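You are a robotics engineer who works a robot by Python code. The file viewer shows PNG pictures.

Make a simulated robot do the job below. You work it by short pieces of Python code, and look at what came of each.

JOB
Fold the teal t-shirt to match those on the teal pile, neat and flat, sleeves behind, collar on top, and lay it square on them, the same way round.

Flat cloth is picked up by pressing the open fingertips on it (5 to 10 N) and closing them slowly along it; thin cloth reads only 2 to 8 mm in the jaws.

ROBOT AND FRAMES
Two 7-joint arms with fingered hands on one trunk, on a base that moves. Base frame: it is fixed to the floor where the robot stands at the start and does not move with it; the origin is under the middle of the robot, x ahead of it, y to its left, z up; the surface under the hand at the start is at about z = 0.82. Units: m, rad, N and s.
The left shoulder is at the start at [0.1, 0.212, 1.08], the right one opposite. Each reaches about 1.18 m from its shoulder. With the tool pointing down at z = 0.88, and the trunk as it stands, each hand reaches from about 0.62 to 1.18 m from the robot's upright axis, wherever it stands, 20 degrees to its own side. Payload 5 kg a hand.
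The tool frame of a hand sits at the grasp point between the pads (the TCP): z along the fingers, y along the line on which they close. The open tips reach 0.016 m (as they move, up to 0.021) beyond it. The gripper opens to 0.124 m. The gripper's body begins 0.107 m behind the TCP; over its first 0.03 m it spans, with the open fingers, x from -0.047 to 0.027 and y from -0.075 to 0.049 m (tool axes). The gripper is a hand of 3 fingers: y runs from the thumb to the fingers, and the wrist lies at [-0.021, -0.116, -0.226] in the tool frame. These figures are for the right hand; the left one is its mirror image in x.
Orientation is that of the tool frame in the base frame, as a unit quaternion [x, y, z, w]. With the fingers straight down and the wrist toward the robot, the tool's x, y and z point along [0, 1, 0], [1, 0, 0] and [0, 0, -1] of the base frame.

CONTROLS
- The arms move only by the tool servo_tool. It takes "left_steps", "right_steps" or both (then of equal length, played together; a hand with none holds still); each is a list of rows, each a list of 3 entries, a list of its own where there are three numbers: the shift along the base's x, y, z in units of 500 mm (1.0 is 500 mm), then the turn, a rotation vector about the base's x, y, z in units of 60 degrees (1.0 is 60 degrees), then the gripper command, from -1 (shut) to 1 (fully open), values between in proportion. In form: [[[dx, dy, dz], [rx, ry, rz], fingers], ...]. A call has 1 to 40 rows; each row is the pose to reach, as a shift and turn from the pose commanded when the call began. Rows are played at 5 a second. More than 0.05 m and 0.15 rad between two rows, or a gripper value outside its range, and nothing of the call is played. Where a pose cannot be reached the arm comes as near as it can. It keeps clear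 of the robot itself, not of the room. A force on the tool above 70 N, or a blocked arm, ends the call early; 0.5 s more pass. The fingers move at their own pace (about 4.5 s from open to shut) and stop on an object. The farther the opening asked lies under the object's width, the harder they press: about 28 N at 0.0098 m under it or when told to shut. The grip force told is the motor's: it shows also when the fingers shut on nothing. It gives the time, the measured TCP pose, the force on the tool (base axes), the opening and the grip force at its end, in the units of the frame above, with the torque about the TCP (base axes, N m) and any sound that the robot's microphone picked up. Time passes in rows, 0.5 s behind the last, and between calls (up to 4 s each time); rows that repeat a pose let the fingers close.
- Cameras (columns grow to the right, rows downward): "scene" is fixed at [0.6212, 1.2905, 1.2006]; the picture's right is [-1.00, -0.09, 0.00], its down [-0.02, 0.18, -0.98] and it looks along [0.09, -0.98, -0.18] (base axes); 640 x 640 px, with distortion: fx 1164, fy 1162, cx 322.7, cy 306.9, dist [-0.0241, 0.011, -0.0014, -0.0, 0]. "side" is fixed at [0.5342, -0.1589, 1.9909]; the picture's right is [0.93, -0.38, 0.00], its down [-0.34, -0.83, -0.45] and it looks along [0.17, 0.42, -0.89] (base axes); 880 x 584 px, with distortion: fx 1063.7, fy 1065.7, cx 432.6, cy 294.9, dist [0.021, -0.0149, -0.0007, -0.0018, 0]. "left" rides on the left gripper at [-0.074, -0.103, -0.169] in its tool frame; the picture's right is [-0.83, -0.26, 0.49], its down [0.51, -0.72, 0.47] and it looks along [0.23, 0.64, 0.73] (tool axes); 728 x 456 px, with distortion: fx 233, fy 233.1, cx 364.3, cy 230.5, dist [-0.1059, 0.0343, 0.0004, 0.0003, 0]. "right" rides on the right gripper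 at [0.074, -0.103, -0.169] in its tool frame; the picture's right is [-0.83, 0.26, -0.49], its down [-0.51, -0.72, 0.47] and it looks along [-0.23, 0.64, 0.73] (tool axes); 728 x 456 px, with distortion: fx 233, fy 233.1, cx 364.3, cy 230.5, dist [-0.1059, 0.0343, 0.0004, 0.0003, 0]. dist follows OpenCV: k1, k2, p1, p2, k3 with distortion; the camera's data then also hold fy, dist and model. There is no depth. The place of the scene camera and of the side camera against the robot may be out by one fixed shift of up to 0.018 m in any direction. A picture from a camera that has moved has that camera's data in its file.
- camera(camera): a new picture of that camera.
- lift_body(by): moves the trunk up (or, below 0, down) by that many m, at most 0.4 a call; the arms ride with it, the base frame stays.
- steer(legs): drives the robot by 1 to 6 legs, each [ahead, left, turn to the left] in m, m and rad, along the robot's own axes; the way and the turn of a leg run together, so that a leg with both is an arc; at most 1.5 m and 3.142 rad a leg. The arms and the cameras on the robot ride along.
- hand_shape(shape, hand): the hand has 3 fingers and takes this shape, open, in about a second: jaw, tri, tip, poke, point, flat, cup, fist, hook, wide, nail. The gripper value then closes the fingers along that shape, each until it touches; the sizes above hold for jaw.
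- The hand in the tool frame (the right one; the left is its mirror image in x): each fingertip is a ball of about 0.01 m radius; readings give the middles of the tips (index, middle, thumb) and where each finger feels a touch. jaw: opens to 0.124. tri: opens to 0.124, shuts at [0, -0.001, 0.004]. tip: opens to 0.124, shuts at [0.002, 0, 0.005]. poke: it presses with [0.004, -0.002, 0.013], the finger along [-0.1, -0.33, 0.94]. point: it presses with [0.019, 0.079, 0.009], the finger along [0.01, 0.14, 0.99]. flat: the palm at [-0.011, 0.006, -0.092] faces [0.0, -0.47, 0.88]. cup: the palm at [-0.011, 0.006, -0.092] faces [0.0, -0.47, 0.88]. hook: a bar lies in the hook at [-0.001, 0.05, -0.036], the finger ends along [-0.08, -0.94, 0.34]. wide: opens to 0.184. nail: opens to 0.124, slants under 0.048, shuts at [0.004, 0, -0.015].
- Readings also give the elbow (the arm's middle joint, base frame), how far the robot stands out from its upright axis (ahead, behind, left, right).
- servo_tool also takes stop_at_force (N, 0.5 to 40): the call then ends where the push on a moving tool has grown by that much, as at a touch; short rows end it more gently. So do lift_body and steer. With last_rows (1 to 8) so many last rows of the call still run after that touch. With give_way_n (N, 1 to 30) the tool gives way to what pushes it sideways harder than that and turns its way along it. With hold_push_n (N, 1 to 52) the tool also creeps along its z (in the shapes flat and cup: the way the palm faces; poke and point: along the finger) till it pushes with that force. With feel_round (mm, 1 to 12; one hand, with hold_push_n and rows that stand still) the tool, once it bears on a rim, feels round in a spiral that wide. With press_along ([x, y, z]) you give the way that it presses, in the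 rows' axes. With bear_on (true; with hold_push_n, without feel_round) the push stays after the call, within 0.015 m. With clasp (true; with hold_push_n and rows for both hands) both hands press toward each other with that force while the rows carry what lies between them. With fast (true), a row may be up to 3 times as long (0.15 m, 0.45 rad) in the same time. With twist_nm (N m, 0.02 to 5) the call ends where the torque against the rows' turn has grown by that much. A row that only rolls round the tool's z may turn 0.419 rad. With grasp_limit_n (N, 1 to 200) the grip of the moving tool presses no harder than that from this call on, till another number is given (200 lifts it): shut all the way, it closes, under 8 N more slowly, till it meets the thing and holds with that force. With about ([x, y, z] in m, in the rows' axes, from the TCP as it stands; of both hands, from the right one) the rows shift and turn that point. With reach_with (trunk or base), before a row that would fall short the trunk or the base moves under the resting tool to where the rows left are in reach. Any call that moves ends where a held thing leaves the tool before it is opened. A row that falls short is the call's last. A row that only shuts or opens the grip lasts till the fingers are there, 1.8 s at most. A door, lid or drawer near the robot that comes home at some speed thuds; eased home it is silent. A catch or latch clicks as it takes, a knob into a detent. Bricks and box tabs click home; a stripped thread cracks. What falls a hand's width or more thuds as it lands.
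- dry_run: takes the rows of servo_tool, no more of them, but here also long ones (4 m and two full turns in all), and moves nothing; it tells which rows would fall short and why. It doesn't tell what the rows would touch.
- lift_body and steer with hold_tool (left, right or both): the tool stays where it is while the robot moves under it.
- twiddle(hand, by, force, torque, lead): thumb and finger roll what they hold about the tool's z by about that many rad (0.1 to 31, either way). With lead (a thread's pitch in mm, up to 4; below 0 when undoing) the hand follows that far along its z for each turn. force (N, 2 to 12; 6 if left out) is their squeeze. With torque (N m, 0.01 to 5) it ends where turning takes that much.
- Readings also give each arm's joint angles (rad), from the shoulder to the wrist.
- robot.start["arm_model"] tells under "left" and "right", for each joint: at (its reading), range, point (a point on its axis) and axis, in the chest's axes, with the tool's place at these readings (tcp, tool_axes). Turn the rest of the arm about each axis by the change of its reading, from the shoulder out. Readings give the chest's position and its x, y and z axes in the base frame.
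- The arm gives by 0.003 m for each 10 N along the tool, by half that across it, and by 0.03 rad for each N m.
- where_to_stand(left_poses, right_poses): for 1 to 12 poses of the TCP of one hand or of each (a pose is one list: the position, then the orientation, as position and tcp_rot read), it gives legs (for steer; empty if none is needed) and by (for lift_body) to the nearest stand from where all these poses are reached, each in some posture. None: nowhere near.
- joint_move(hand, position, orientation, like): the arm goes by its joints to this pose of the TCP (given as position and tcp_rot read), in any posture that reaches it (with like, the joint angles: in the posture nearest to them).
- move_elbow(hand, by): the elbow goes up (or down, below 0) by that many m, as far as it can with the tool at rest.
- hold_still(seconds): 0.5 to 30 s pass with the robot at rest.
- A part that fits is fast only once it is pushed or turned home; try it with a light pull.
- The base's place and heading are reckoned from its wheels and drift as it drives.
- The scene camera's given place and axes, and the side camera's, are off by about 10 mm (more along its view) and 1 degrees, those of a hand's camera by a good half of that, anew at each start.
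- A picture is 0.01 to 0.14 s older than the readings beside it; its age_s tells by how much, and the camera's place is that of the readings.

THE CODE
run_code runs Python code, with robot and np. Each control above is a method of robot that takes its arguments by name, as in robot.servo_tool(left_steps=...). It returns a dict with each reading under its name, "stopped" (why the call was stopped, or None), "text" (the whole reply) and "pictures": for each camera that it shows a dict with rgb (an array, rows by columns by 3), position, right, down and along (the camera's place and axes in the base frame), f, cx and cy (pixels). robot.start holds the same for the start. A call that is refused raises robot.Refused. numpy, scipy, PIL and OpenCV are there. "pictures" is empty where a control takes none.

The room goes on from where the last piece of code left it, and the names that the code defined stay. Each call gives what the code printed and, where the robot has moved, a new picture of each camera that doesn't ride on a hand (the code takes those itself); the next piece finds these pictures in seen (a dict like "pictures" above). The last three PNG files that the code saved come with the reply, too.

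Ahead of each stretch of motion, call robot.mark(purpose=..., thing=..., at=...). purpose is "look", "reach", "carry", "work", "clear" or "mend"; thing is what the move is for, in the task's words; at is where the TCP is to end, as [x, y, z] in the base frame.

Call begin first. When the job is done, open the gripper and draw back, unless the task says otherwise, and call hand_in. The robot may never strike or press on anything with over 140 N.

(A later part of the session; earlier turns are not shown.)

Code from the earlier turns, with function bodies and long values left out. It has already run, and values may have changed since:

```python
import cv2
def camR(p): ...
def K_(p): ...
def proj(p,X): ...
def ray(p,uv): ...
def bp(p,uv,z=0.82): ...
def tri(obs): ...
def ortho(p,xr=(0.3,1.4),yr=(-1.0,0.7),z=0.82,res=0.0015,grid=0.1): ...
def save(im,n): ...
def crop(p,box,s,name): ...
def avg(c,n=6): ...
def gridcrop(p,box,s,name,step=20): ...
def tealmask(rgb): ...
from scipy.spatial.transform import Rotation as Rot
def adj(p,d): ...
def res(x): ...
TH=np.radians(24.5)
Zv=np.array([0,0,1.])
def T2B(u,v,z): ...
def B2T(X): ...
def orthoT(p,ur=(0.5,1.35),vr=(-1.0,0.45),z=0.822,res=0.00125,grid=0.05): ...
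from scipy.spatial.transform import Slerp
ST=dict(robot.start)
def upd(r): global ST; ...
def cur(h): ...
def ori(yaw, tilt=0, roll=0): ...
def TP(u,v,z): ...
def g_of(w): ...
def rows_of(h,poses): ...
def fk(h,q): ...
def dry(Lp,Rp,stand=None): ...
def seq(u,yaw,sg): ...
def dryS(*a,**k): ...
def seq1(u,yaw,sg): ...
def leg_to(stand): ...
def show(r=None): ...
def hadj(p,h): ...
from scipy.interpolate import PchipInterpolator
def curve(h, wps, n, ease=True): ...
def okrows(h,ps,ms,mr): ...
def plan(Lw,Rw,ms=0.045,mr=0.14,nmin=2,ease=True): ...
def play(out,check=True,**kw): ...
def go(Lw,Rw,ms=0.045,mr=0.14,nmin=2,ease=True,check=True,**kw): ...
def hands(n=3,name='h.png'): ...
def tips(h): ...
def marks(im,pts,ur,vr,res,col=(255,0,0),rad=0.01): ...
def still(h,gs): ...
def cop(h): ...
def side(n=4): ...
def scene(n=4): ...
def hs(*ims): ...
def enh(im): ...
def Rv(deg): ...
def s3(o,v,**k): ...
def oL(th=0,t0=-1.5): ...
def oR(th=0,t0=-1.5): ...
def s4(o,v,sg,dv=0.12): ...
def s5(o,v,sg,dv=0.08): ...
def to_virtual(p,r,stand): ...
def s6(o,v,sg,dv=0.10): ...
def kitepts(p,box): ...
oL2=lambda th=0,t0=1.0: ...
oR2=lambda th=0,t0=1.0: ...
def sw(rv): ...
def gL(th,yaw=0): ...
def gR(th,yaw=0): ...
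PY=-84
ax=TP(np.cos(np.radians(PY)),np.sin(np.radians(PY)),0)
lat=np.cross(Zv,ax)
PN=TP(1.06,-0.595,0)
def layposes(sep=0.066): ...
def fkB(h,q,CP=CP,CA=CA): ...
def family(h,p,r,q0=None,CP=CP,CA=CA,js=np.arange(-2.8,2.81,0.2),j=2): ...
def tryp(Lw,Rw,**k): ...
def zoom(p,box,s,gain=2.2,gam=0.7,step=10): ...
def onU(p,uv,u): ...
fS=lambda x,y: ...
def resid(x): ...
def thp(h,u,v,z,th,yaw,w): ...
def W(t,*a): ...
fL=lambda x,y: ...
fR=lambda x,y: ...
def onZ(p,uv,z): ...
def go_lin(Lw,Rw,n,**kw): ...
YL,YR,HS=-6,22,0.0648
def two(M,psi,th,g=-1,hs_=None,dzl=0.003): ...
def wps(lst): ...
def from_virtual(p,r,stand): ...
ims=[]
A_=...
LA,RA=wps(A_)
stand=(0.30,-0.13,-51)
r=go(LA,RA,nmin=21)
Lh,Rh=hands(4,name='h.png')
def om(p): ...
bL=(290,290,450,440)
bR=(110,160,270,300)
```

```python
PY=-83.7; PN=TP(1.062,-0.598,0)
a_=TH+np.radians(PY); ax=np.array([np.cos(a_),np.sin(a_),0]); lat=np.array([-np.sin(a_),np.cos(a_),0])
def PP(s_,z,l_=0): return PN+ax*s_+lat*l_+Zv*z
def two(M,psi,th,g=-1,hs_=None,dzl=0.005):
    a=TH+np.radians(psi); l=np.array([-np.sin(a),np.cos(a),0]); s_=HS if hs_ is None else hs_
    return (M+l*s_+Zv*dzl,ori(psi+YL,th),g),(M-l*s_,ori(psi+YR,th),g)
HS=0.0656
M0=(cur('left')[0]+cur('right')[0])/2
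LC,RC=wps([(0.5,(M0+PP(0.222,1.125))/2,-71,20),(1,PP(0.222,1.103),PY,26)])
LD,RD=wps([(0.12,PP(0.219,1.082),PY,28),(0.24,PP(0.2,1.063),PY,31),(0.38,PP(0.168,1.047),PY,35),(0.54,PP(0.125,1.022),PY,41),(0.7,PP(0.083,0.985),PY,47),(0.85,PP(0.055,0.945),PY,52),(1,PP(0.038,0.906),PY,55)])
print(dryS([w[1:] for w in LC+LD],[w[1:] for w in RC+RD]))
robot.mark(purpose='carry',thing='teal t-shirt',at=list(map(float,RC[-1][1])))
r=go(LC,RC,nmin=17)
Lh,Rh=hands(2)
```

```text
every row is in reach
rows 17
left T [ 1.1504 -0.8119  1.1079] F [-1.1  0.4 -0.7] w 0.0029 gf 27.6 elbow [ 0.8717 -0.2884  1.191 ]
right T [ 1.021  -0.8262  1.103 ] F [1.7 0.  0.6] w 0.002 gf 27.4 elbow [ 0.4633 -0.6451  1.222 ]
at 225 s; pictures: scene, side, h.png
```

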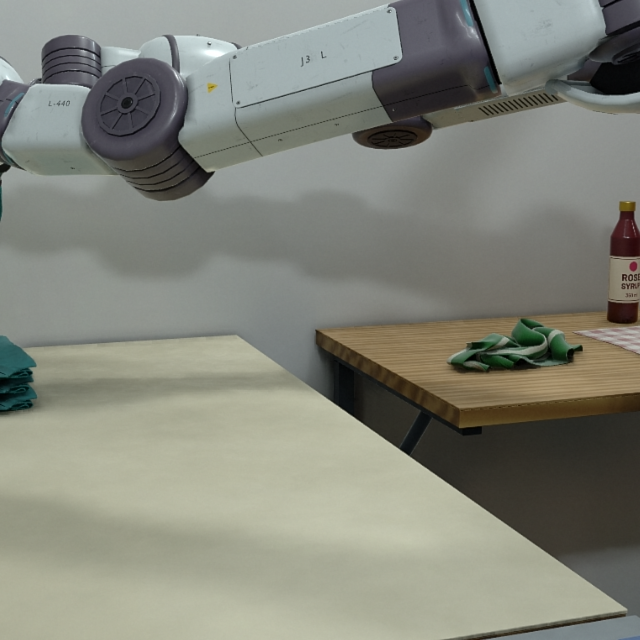

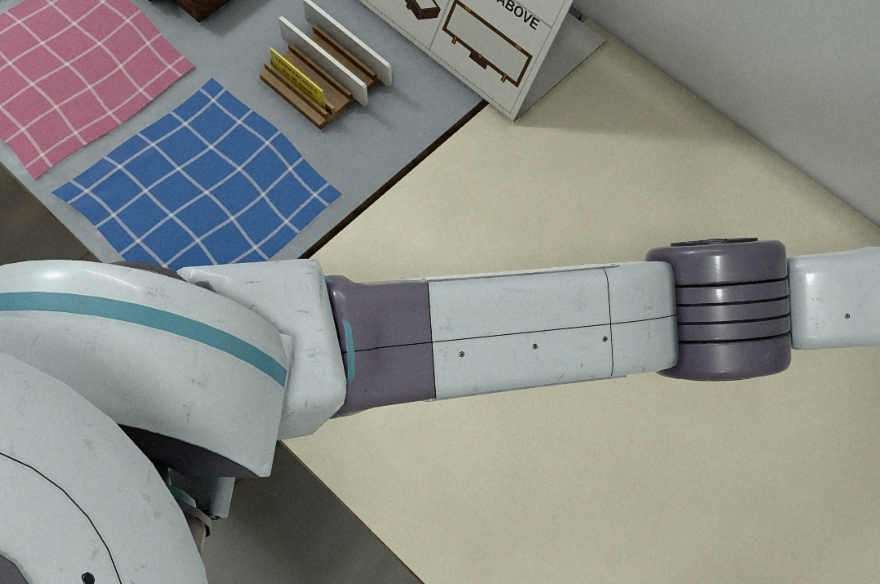

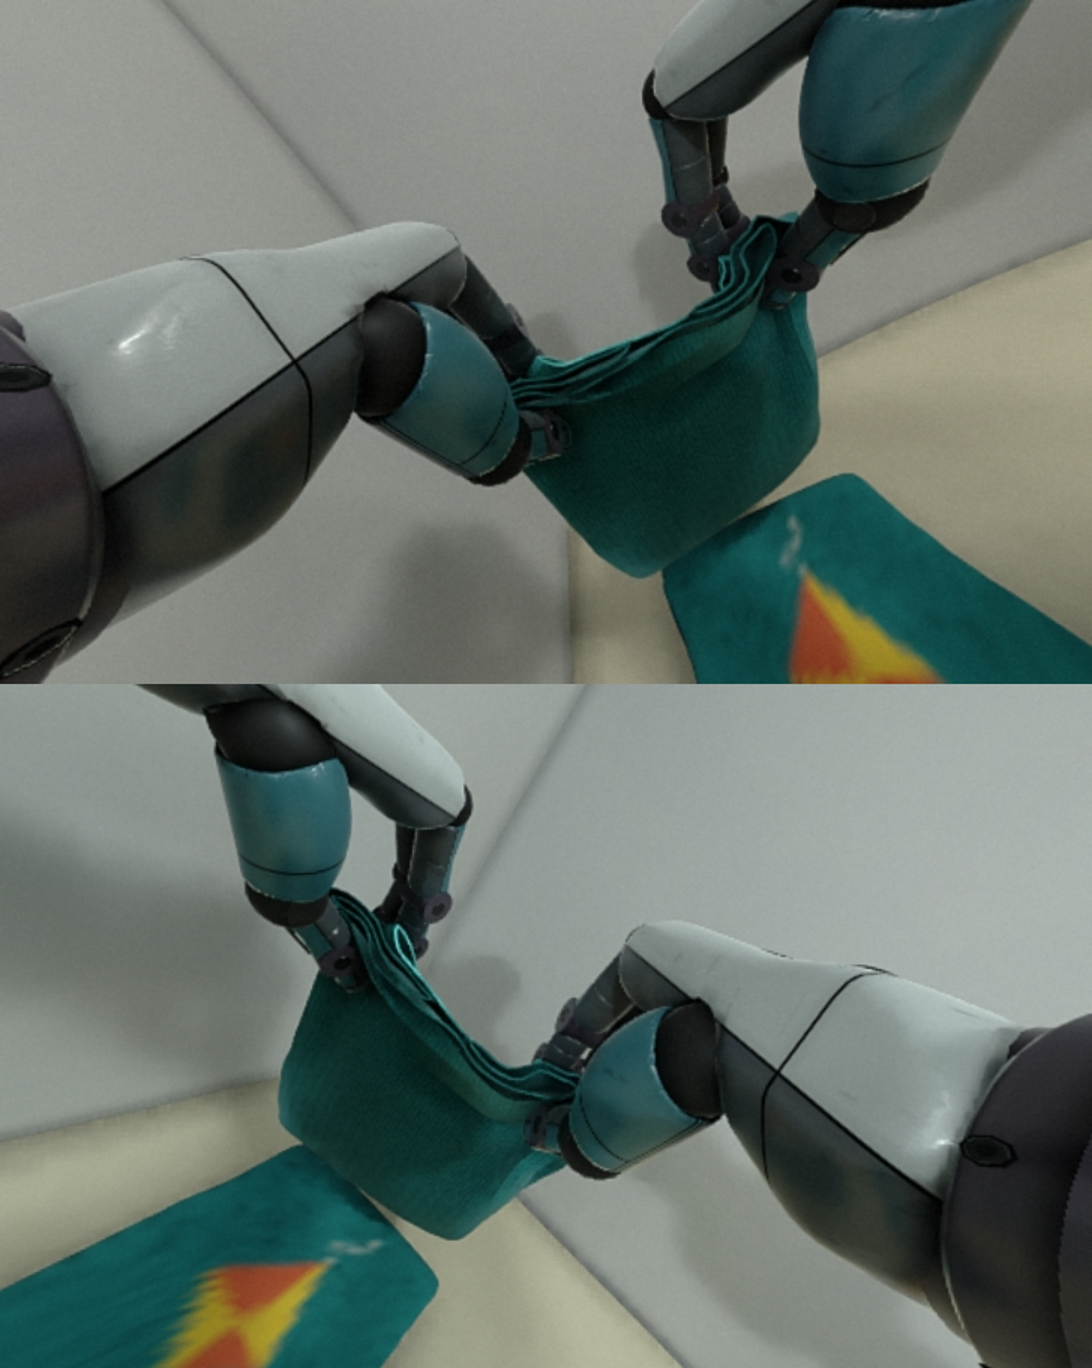

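```python
show()
Lh,Rh=hands(3)
def PS(X):
    d=np.asarray(X)-PN; return np.round([d@ax,d@lat,d[2]],4)
def onS(p,uv,s_):
    d=ray(p,uv)[0]; t=(s_-(p['position']-PN)@ax)/(d@ax); return PS(p['position']+t*d)
print(PS(Lh['position']),PS(Rh['position']))
bL=(340,240,620,456); bR=(150,220,400,440)
save(zoom(Lh,bL,4,gain=2.2,gam=0.75),'a.png'); save(zoom(Rh,bR,4,gain=2.2,gam=0.75),'b.png')
f15=lambda x,y:(x/1.5-0.17,y/1.5-0.17); g15=lambda x,y:(x/1.5-0.17,(y-684)/1.5-0.17)
for nm,a,b in (('pile far left',(662,570),(303,1146)),('pile far right',(850,473),(440,1285)),('kite tip',(805,568),(333,1262)),('pk left',(635,577),(280,1120)),('pk right',(818,435),(458,1240))):
    X,e=tri([(Lh,f15(*a)),(Rh,g15(*b))]); print(nm,PS(X),e,'| z.875',PS(bp(Lh,f15(*a),0.875)[0]),PS(bp(Rh,g15(*b),0.875)[0]),'| z.915',PS(bp(Lh,f15(*a),0.915)[0]),PS(bp(Rh,g15(*b),0.915)[0]))
```

```text
left T [ 1.1504 -0.8119  1.1079] F [-1.1  0.4 -0.7] w 0.0029 gf 27.6 elbow [ 0.8717 -0.2884  1.191 ]
right T [ 1.021  -0.8262  1.103 ] F [1.7 0.  0.6] w 0.002 gf 27.4 elbow [ 0.4633 -0.6451  1.222 ]
[0.0473 0.0143 1.2089] [ 0.0424 -0.0614  1.2095]
pile far left [0.2164 0.0744 0.909 ] [array([0.4, 0.7]), array([ 0.6, -0.5])] | z.875 [0.2368 0.0812 0.875 ] [0.235  0.0895 0.875 ] | z.915 [0.2141 0.0732 0.915 ] [0.212  0.0715 0.915 ]
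pile far right [ 0.2104 -0.0909  0.9146] [array([0.1, 0. ]), array([ 0.1, -0.1])] | z.875 [ 0.2324 -0.1051  0.875 ] [ 0.2329 -0.0949  0.875 ] | z.915 [ 0.2103 -0.0908  0.915 ] [ 0.2101 -0.0909  0.915 ]
kite tip [ 0.1701 -0.0193  0.9146] [array([0.2, 0.3]), array([ 0.3, -0.2])] | z.875 [ 0.187  -0.0238  0.875 ] [ 0.1869 -0.0136  0.875 ] | z.915 [ 0.1703 -0.0193  0.915 ] [ 0.1696 -0.0193  0.915 ]
pk left [0.1991 0.0884 0.9441] [array([1.2, 2.4]), array([ 2. , -1.5])] | z.875 [0.2425 0.1082 0.875 ] [0.2361 0.1264 0.875 ] | z.915 [0.2191 0.097  0.915 ] [0.213  0.1039 0.915 ]
pk right [ 0.2118 -0.0775  0.9698] [array([0.5, 0.5]), array([ 0.4, -0.5])] | z.875 [ 0.2781 -0.1142  0.875 ] [ 0.2778 -0.0839  0.875 ] | z.915 [ 0.2504 -0.0988  0.915 ] [ 0.2496 -0.0812  0.915 ]
at 230 s; pictures: h.png, a.png, b.png
```

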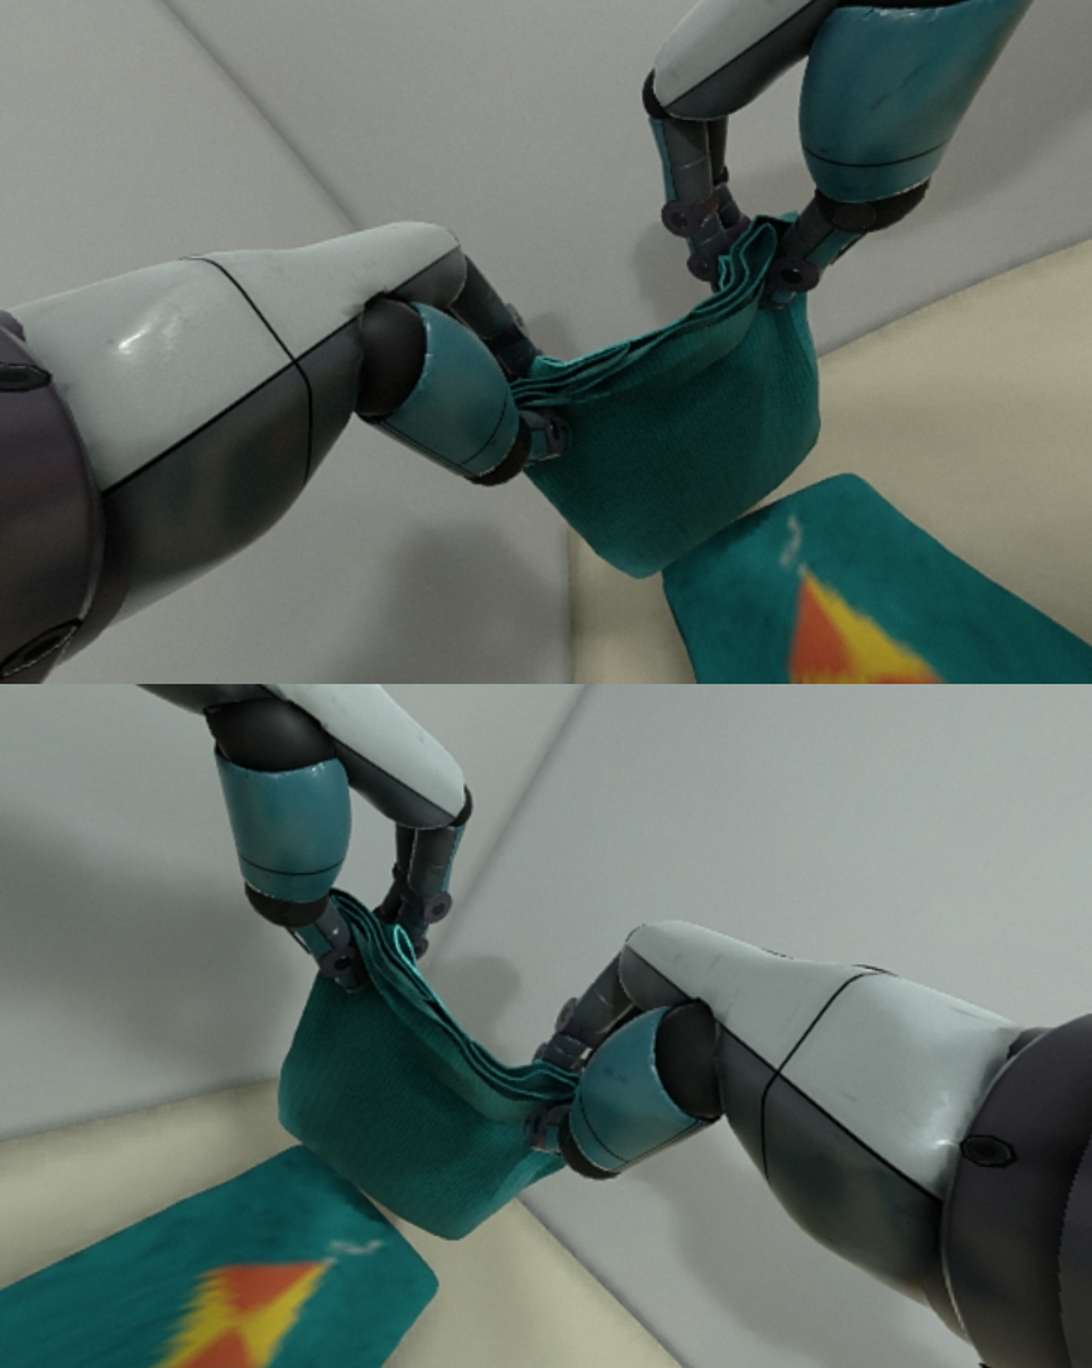

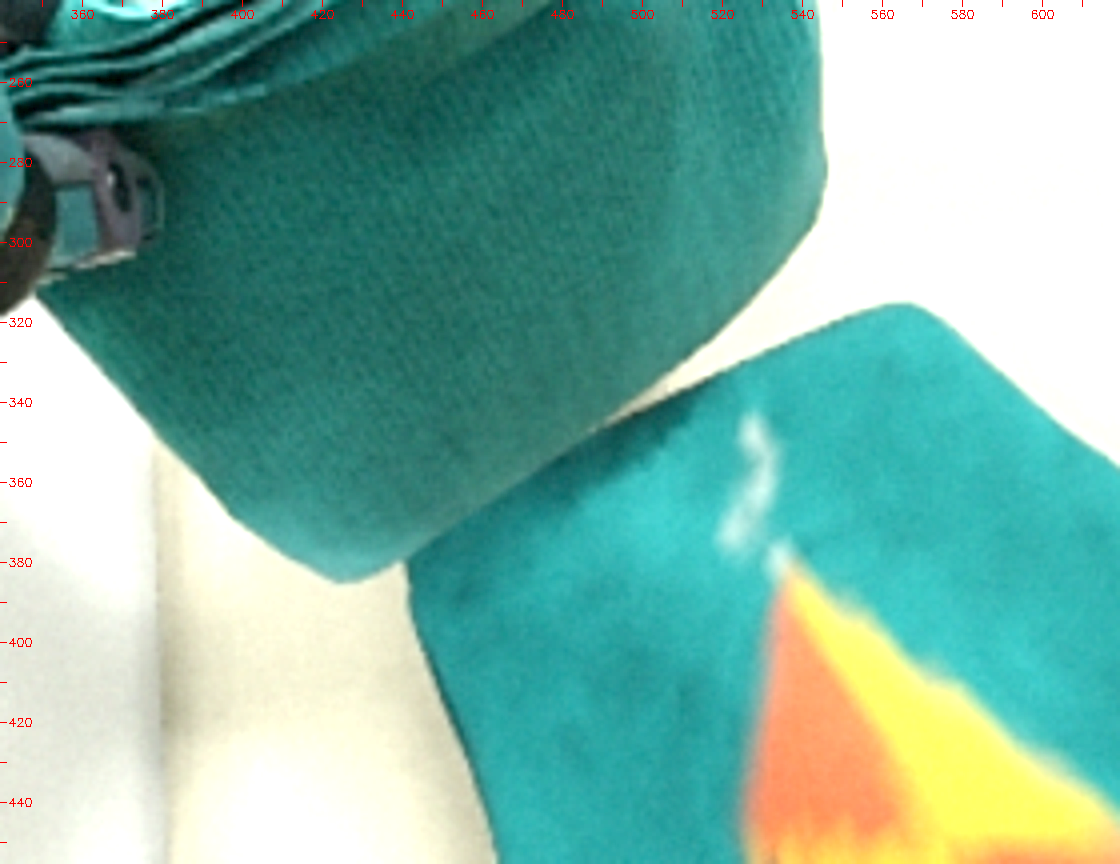

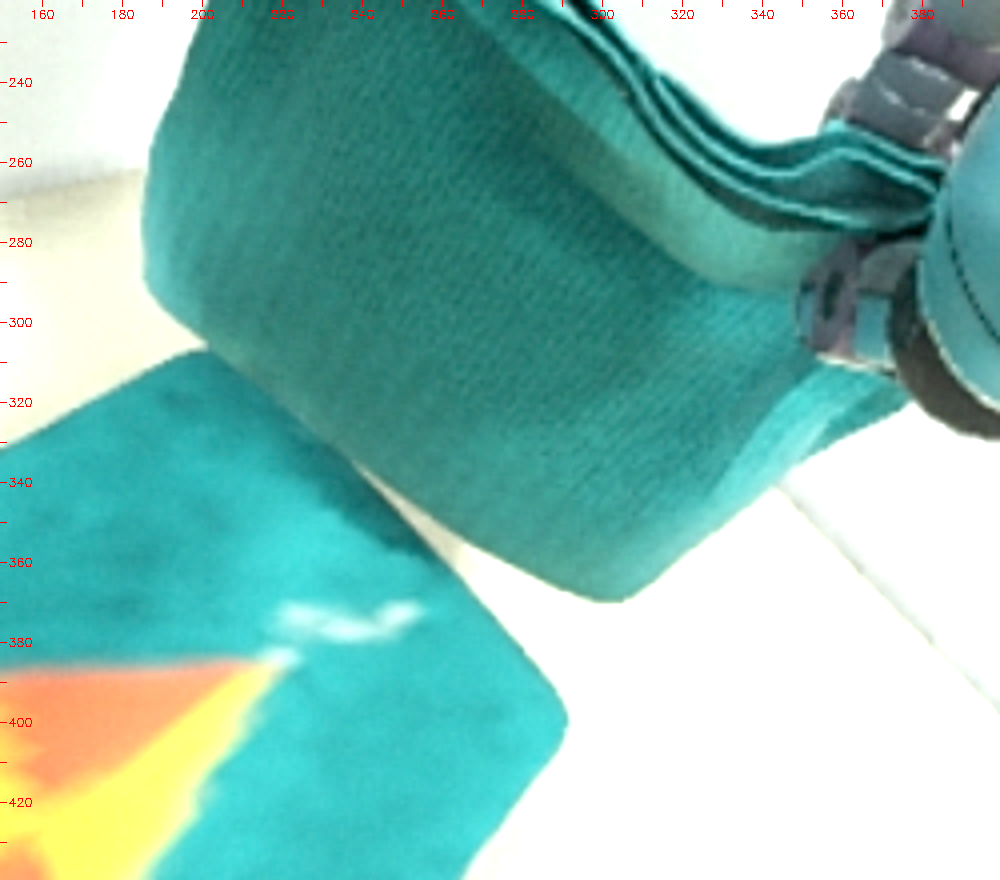

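```python
PY2=-85.2
LD,RD=wps([(0.14,PP(0.219,1.083,-0.011),PY2-1,28),(0.26,PP(0.2,1.063,-0.011),PY2-1,31),(0.39,PP(0.168,1.047,-0.009),PY2-0.5,35),(0.54,PP(0.125,1.022,-0.007),PY2,41),(0.7,PP(0.083,0.985,-0.005),PY2,47),(0.85,PP(0.056,0.945,-0.003),PY2,52),(1,PP(0.041,0.908,-0.002),PY2,55)])
robot.mark(purpose='carry',thing='teal t-shirt',at=list(map(float,RD[-1][1])))
r=go(LD,RD,nmin=24)
Lh,Rh=hands(4)
Sc=scene(4); save(zoom(Sc,(0,260,160,440),5,gain=1.6,gam=0.8),'c.png')
```

```text
rows 24
left T [ 1.1311 -0.6332  0.9132] F [-1.4  0.4  0.3] w 0.0 gf 28.4 elbow [ 0.7938 -0.1319  0.9691]
right T [ 0.9999 -0.644   0.9082] F [ 1.2 -0.1  0.7] w 0.002 gf 27.8 elbow [ 0.4623 -0.5554  1.068 ]
at 238 s; pictures: scene, side, h.png, c.png
```

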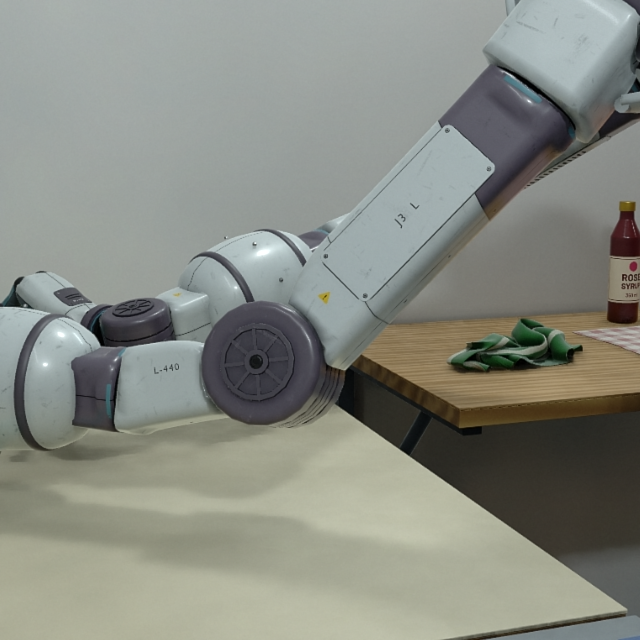

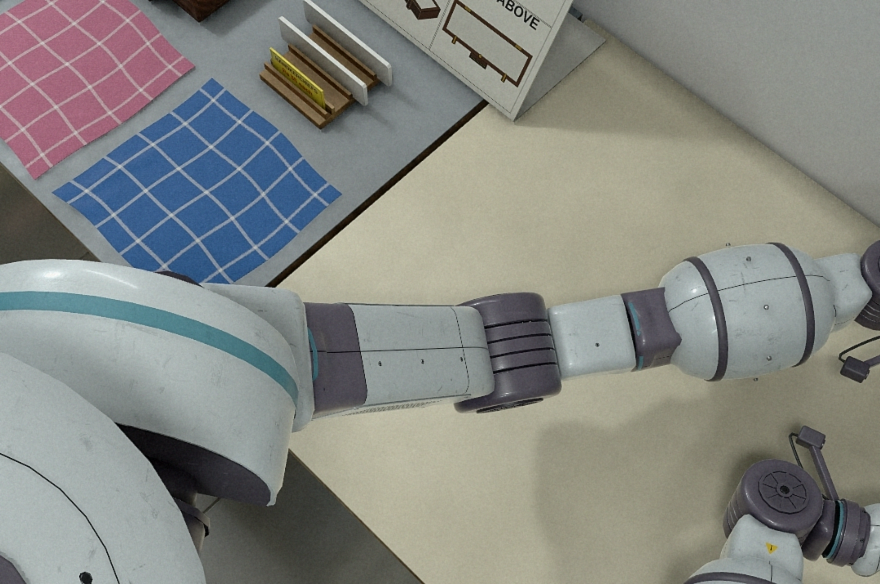

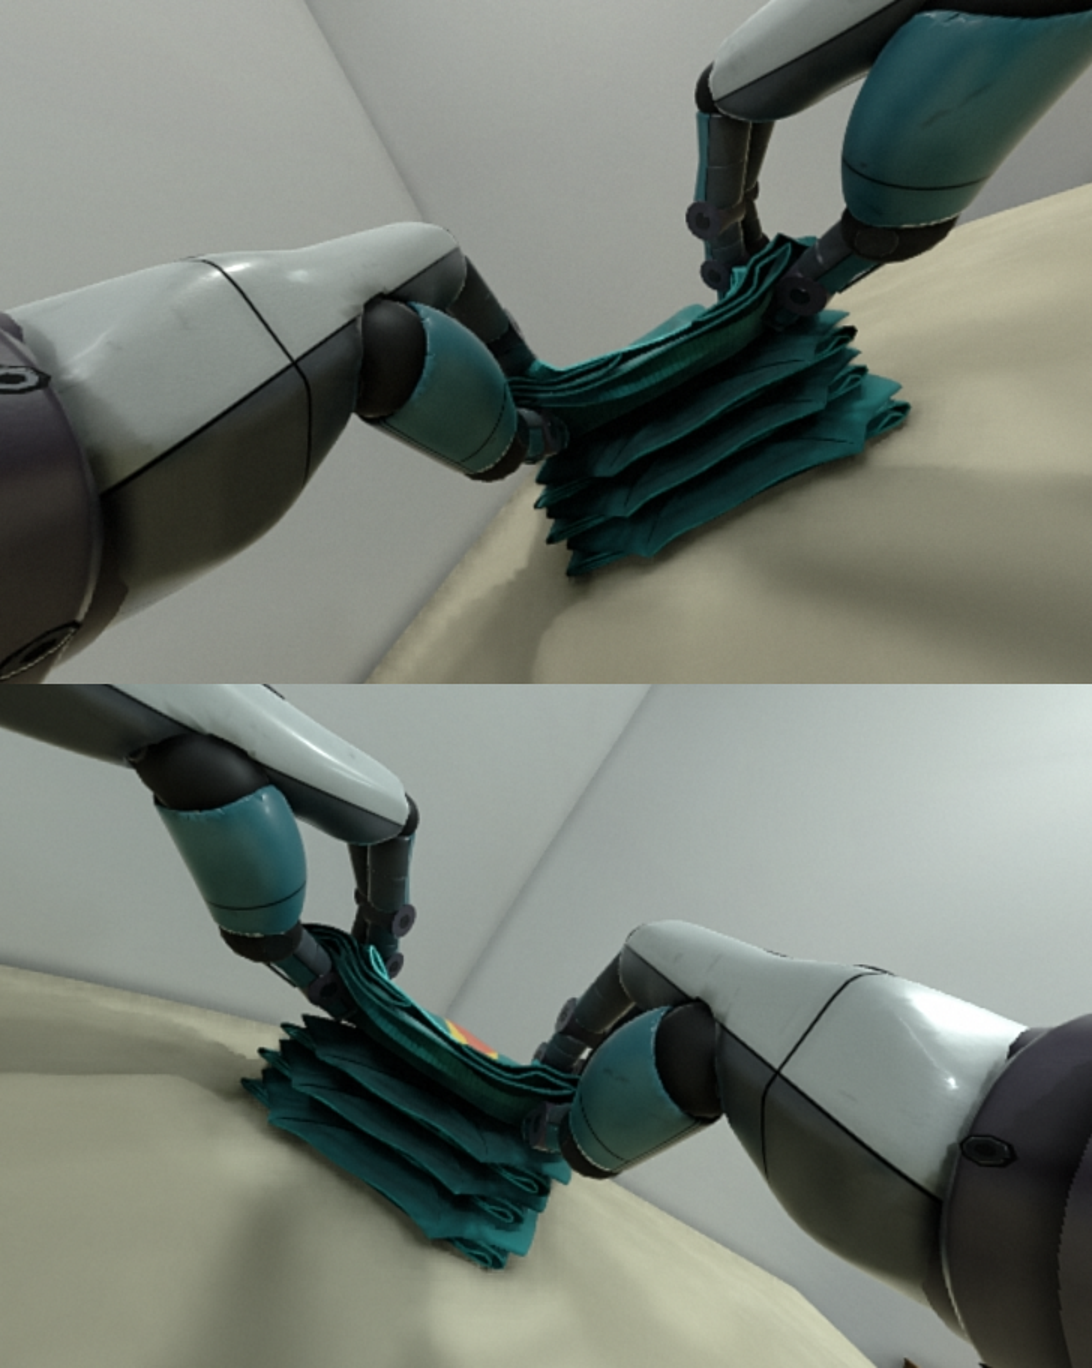

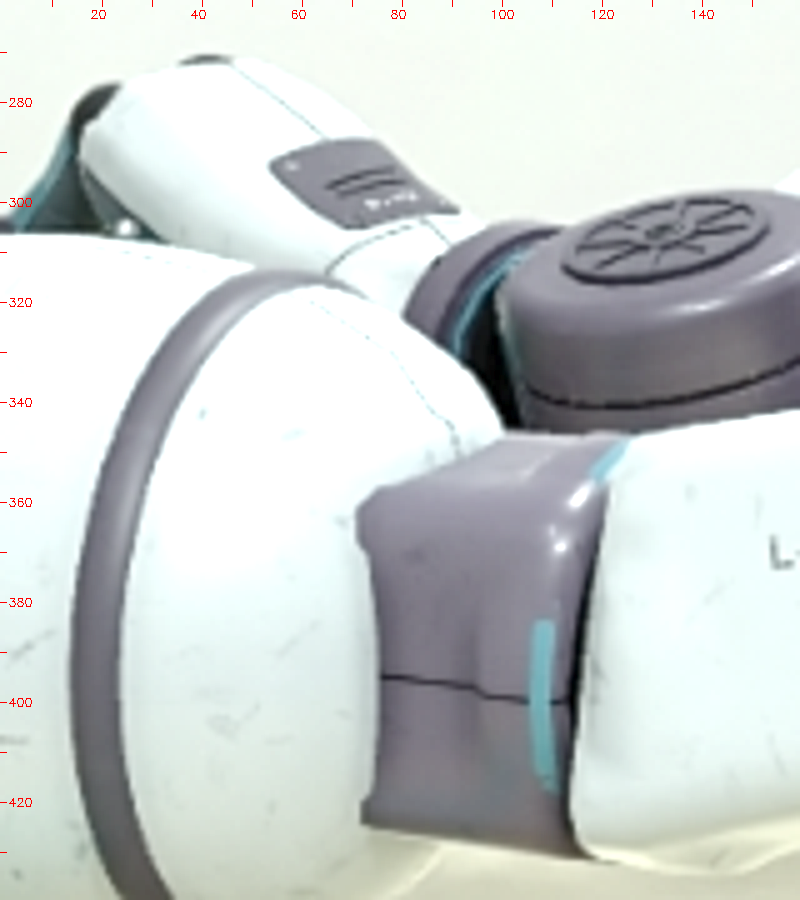

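```python
Lh,Rh=hands(12)
bL=(320,140,620,400); bR=(150,150,400,400)
save(zoom(Lh,bL,4.5,gain=2.8,gam=0.65),'a.png'); save(zoom(Rh,bR,4.5,gain=2.8,gam=0.65),'b.png')
print(PS(Lh['position']),PS(Rh['position']))
```

```text
[-0.1616  0.0229  0.9216] [-0.1697 -0.0677  0.9225]
at 238 s; pictures: h.png, a.png, b.png
```

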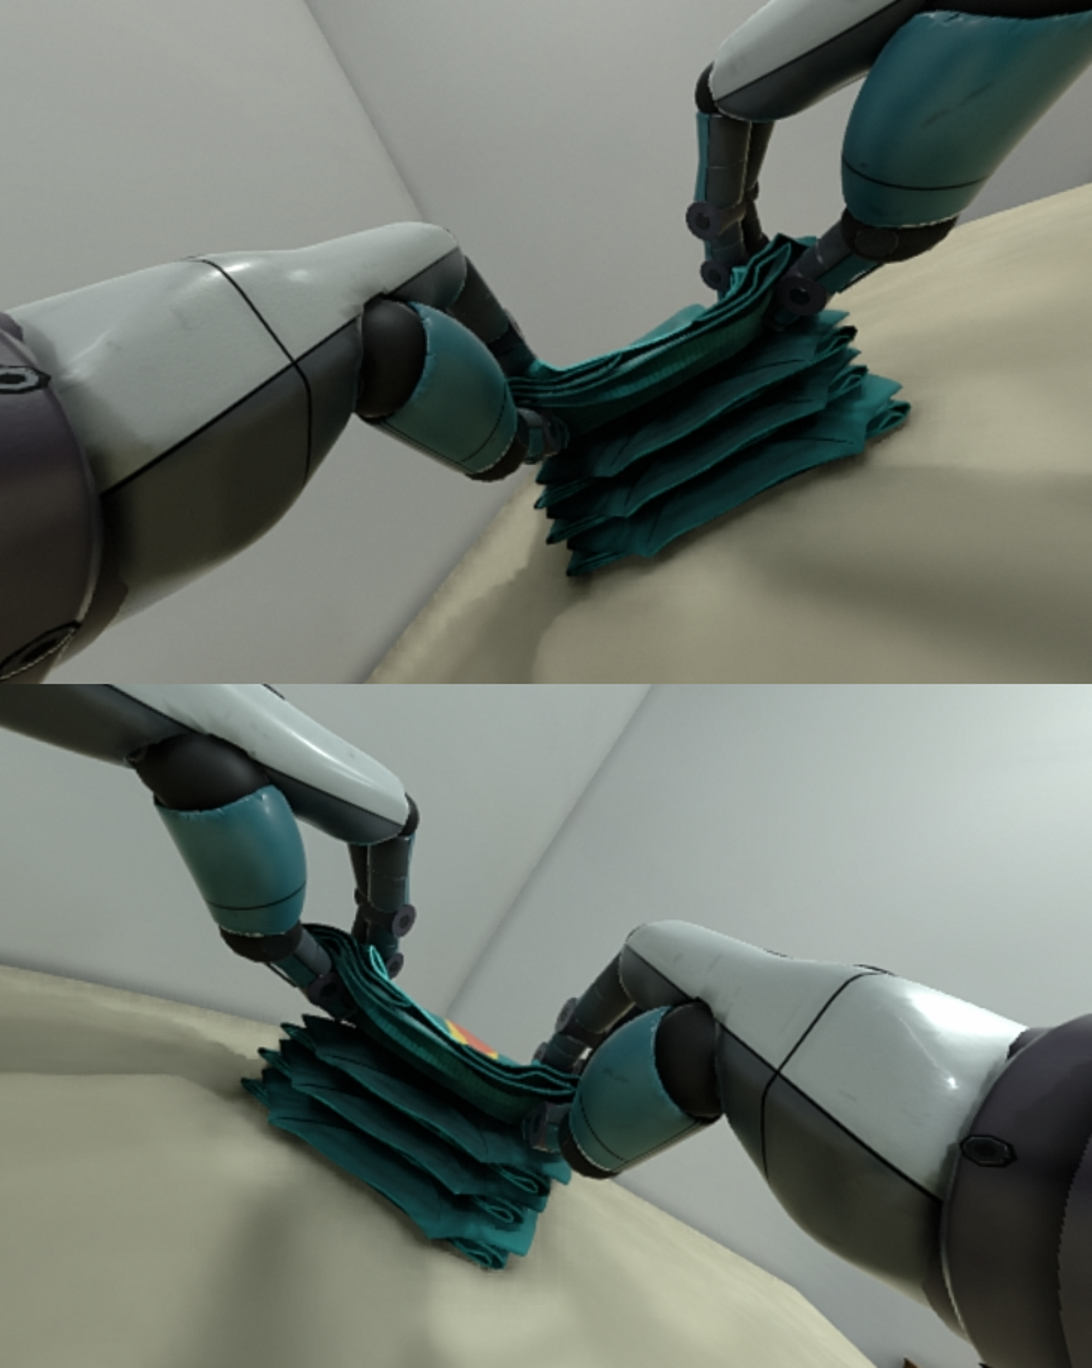

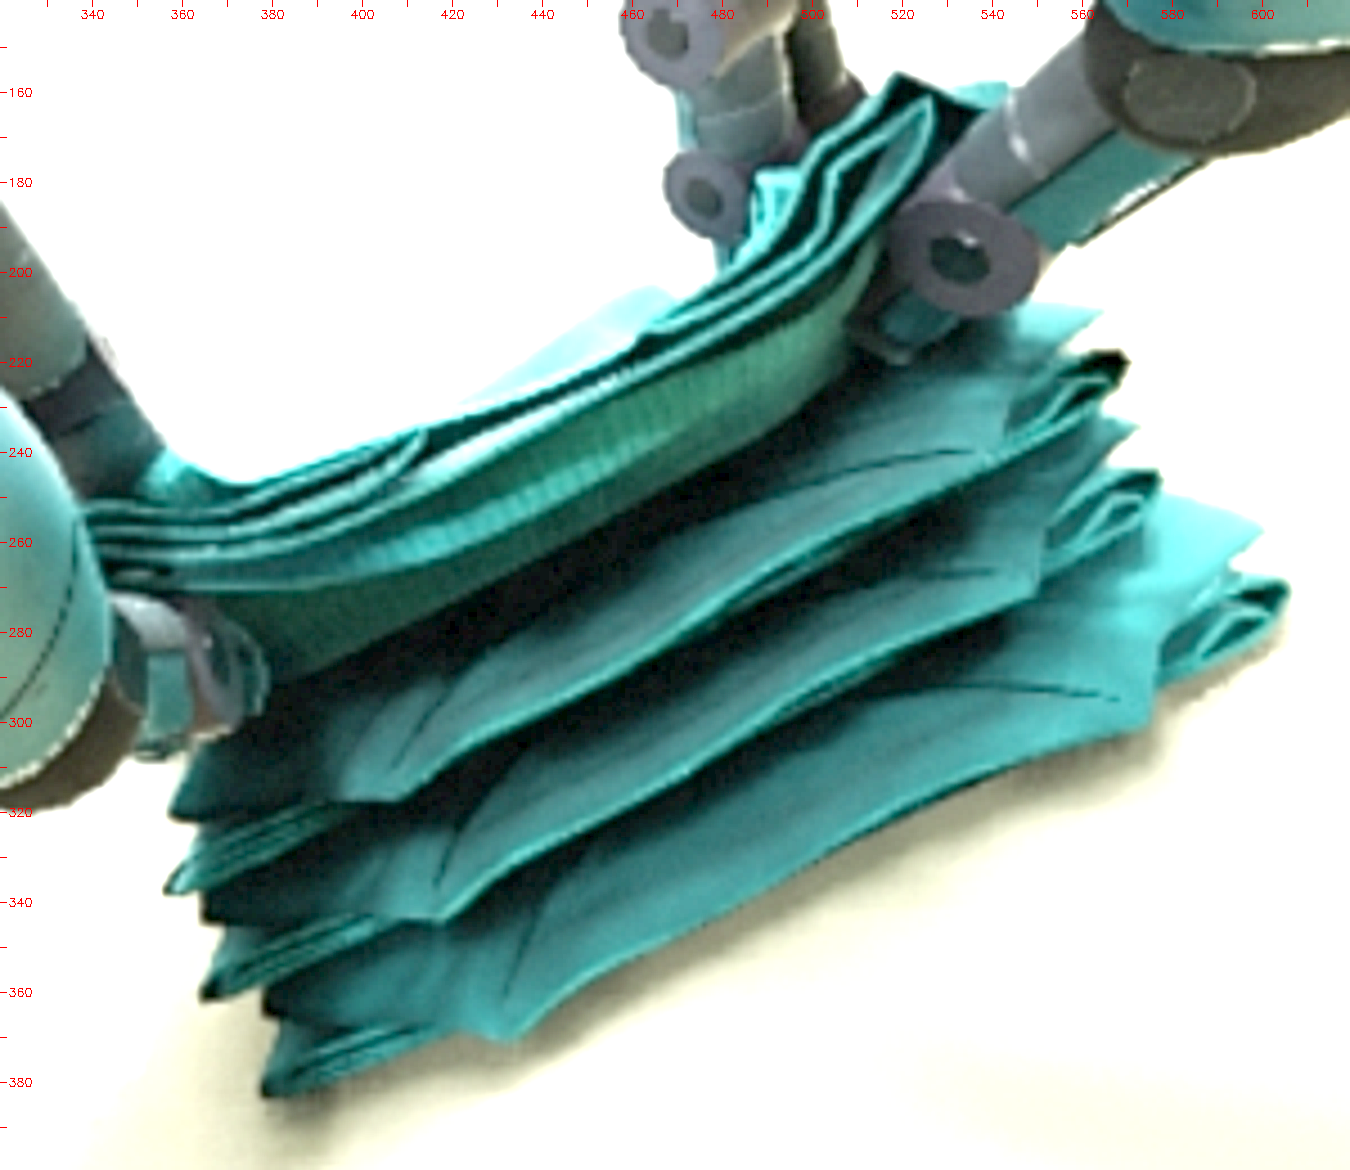

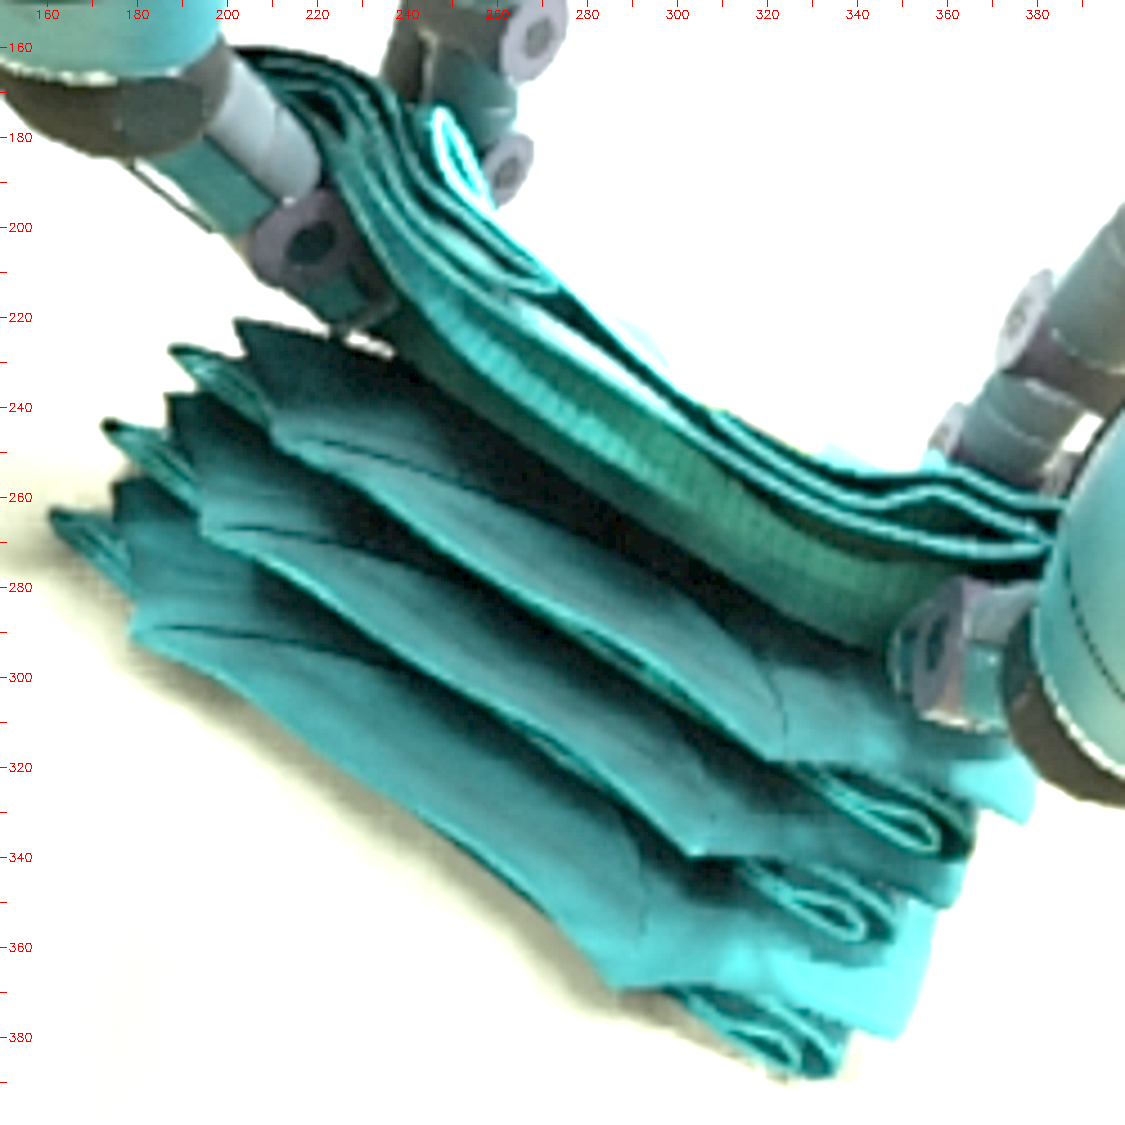

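```python
fL=lambda x,y:(bL[0]+x/4.5-0.5,bL[1]+y/4.5-0.5); fR=lambda x,y:(bR[0]+x/4.5-0.5,bR[1]+y/4.5-0.5)
pr={'P shL':((170,815),(235,320)),'P shR':((1100,313),(1025,823)),'P neckL':((398,800),(275,440)),'P neckR':((995,455),(770,760)),'P hemL':((165,892),(170,350)),'P hemR':((1125,358),(965,855)),
'P2 neckL':((440,920),(205,532)),'P2 neckR':((1035,595),(695,853)),'P3 neckL':((512,1040),(130,635)),'P3 neckR':((1148,722),(620,990)),
'flapL':((425,432),(555,288)),'flapR':((645,335),(715,412)),'neckL':((170,450),(440,108)),'neckR':((765,175),(930,450)),'hemR in':((930,100),(1050,545)),
'Rthumb DIP':((960,258),(932,645)),'Lthumb DIP':((215,660),(312,240))}
for k,(a,b) in pr.items():
    X,e=tri([(Lh,fL(*a)),(Rh,fR(*b))]); print(k,PS(X),e)
for h in ('left','right'):
    p,R=cur(h); print(h,PS(p),[PS(X) for X in p+R.apply(np.array(ST[h+'_fingertips']))])
```

```text
P shL [0.0076 0.0773 0.8824] [array([0. , 0.1]), array([ 0.1, -0.1])]
P shR [ 0.0127 -0.0934  0.8778] [array([-0.4, -0.4]), array([-0.3,  0.4])]
P neckL [-0.0158  0.0406  0.8749] [array([-0.1, -0.2]), array([-0.1,  0.2])]
P neckR [-0.0144 -0.0532  0.8745] [array([0.6, 0.7]), array([ 0.4, -0.7])]
P hemL [0.0047 0.0835 0.8722] [array([0.2, 0.4]), array([ 0.3, -0.3])]
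P hemR [ 0.0022 -0.0861  0.872 ] [array([0.4, 0.5]), array([ 0.2, -0.5])]
P2 neckL [-0.0143  0.0441  0.8564] [array([0.2, 0.4]), array([ 0.3, -0.3])]
P2 neckR [-0.0107 -0.0498  0.8548] [array([-0.3, -0.4]), array([-0.2,  0.4])]
P3 neckL [-0.0186  0.0432  0.8388] [array([0.4, 0.8]), array([ 0.6, -0.6])]
P3 neckR [-0.0174 -0.0508  0.8356] [array([0.2, 0.3]), array([ 0.2, -0.3])]
flapL [-0.016   0.012   0.9175] [array([-0.6, -1. ]), array([-0.5,  0.9])]
flapR [-0.0156 -0.0204  0.9135] [array([-0.4, -0.7]), array([-0.4,  0.6])]
neckL [-0.0199  0.0432  0.933 ] [array([-0.7, -1.2]), array([-0.6,  1. ])]
neckR [-0.0058 -0.0506  0.9243] [array([-0.6, -0.9]), array([-0.5,  0.8])]
hemR in [-0.0109 -0.0738  0.921 ] [array([-0.2, -0.3]), array([-0.2,  0.3])]
Rthumb DIP [-0.0102 -0.0656  0.8996] [array([-0.,  0.]), array([-0., -0.])]
Lthumb DIP [-0.0169  0.0528  0.9046] [array([-0.5, -0.9]), array([-0.5,  0.7])]
left [0.0425 0.0648 0.9132] [array([0.0528, 0.06  , 0.9193]), array([0.0515, 0.0802, 0.916 ]), array([0.0394, 0.0642, 0.9013])]
right [ 0.0389 -0.0668  0.9082] [array([ 0.0429, -0.0549,  0.9128]), array([ 0.0528, -0.079 ,  0.913 ]), array([ 0.0353, -0.0682,  0.8963])]
at 238 s; pictures: none, as the robot has not moved
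```

```python
def tipW(t,h,ds,dz,th,w,dl=0):
    p,R=cur(h); tip=p+R.apply(np.array(ST[h+'_fingertips'][2]))+ax*ds+Zv*dz+lat*dl
    Rn=ori(PY2+(YL if h=='left' else YR),th)
    return (t,tip-Rn.apply([0,-(w/2+0.0105),0.004]),Rn,g_of(w))
# 1: open about the resting thumbs
o1={h:curve(h,[tipW(1,h,0.005,-0.001,57,0.03)],7,False) for h in ('left','right')}
w2={h:[tipW(0.4,h,-0.055,-0.002,57,0.045),tipW(0.62,h,-0.085,0.035,48,0.06)] for h in ('left','right')}
a,b=two(PP(-0.02,1.06,-0.003),PY2,22,g_of(0.085),hs_=0.078)
w2['left'].append((1,*a)); w2['right'].append((1,*b))
# continue the second stretch from the end of the first
def curve_from(p0,r0,g0,wps_,n,ease=True):
    ts=[0]+[w[0] for w in wps_]
    Ps=PchipInterpolator(ts,np.array([p0]+[w[1] for w in wps_])); Rs=Slerp(ts,Rot.concatenate([r0]+[w[2] for w in wps_])); Gs=[g0]+[w[3] for w in wps_]
    s_=np.arange(1,n+1)/n
    if ease:
        a_=0.15; f=np.where(s_<a_,s_*s_/(2*a_),np.where(s_>1-a_,1-a_-(1-s_)**2/(2*a_),s_-a_/2))/(1-a_); s_=np.clip(f,0,1)
    return [(Ps(t),Rs(t),np.interp(t,ts,Gs)) for t in s_]
out={h:o1[h]+curve_from(*o1[h][-1],w2[h],20) for h in o1}
print([okrows(h,out[h],0.048,0.148) for h in out])
robot.mark(purpose='clear',thing='teal t-shirt',at=list(map(float,b[0])))
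r=play(out)
Lh,Rh=hands(8)
Sc=scene(4); save(zoom(Sc,(0,280,140,440),5,gain=1.6,gam=0.8),'c.png')
```

```text
[True, True]
left T [ 1.1345 -0.572   1.0645] F [ 0.4  0.6 -0.1] w 0.0832 gf 0.1 elbow [ 0.9005 -0.0521  1.0829]
right T [ 0.9782 -0.5856  1.059 ] F [0.4 0.4 0.3] w 0.086 gf 0.0 elbow [ 0.4799 -0.6275  1.2137]
at 244 s; pictures: scene, side, h.png, c.png
```

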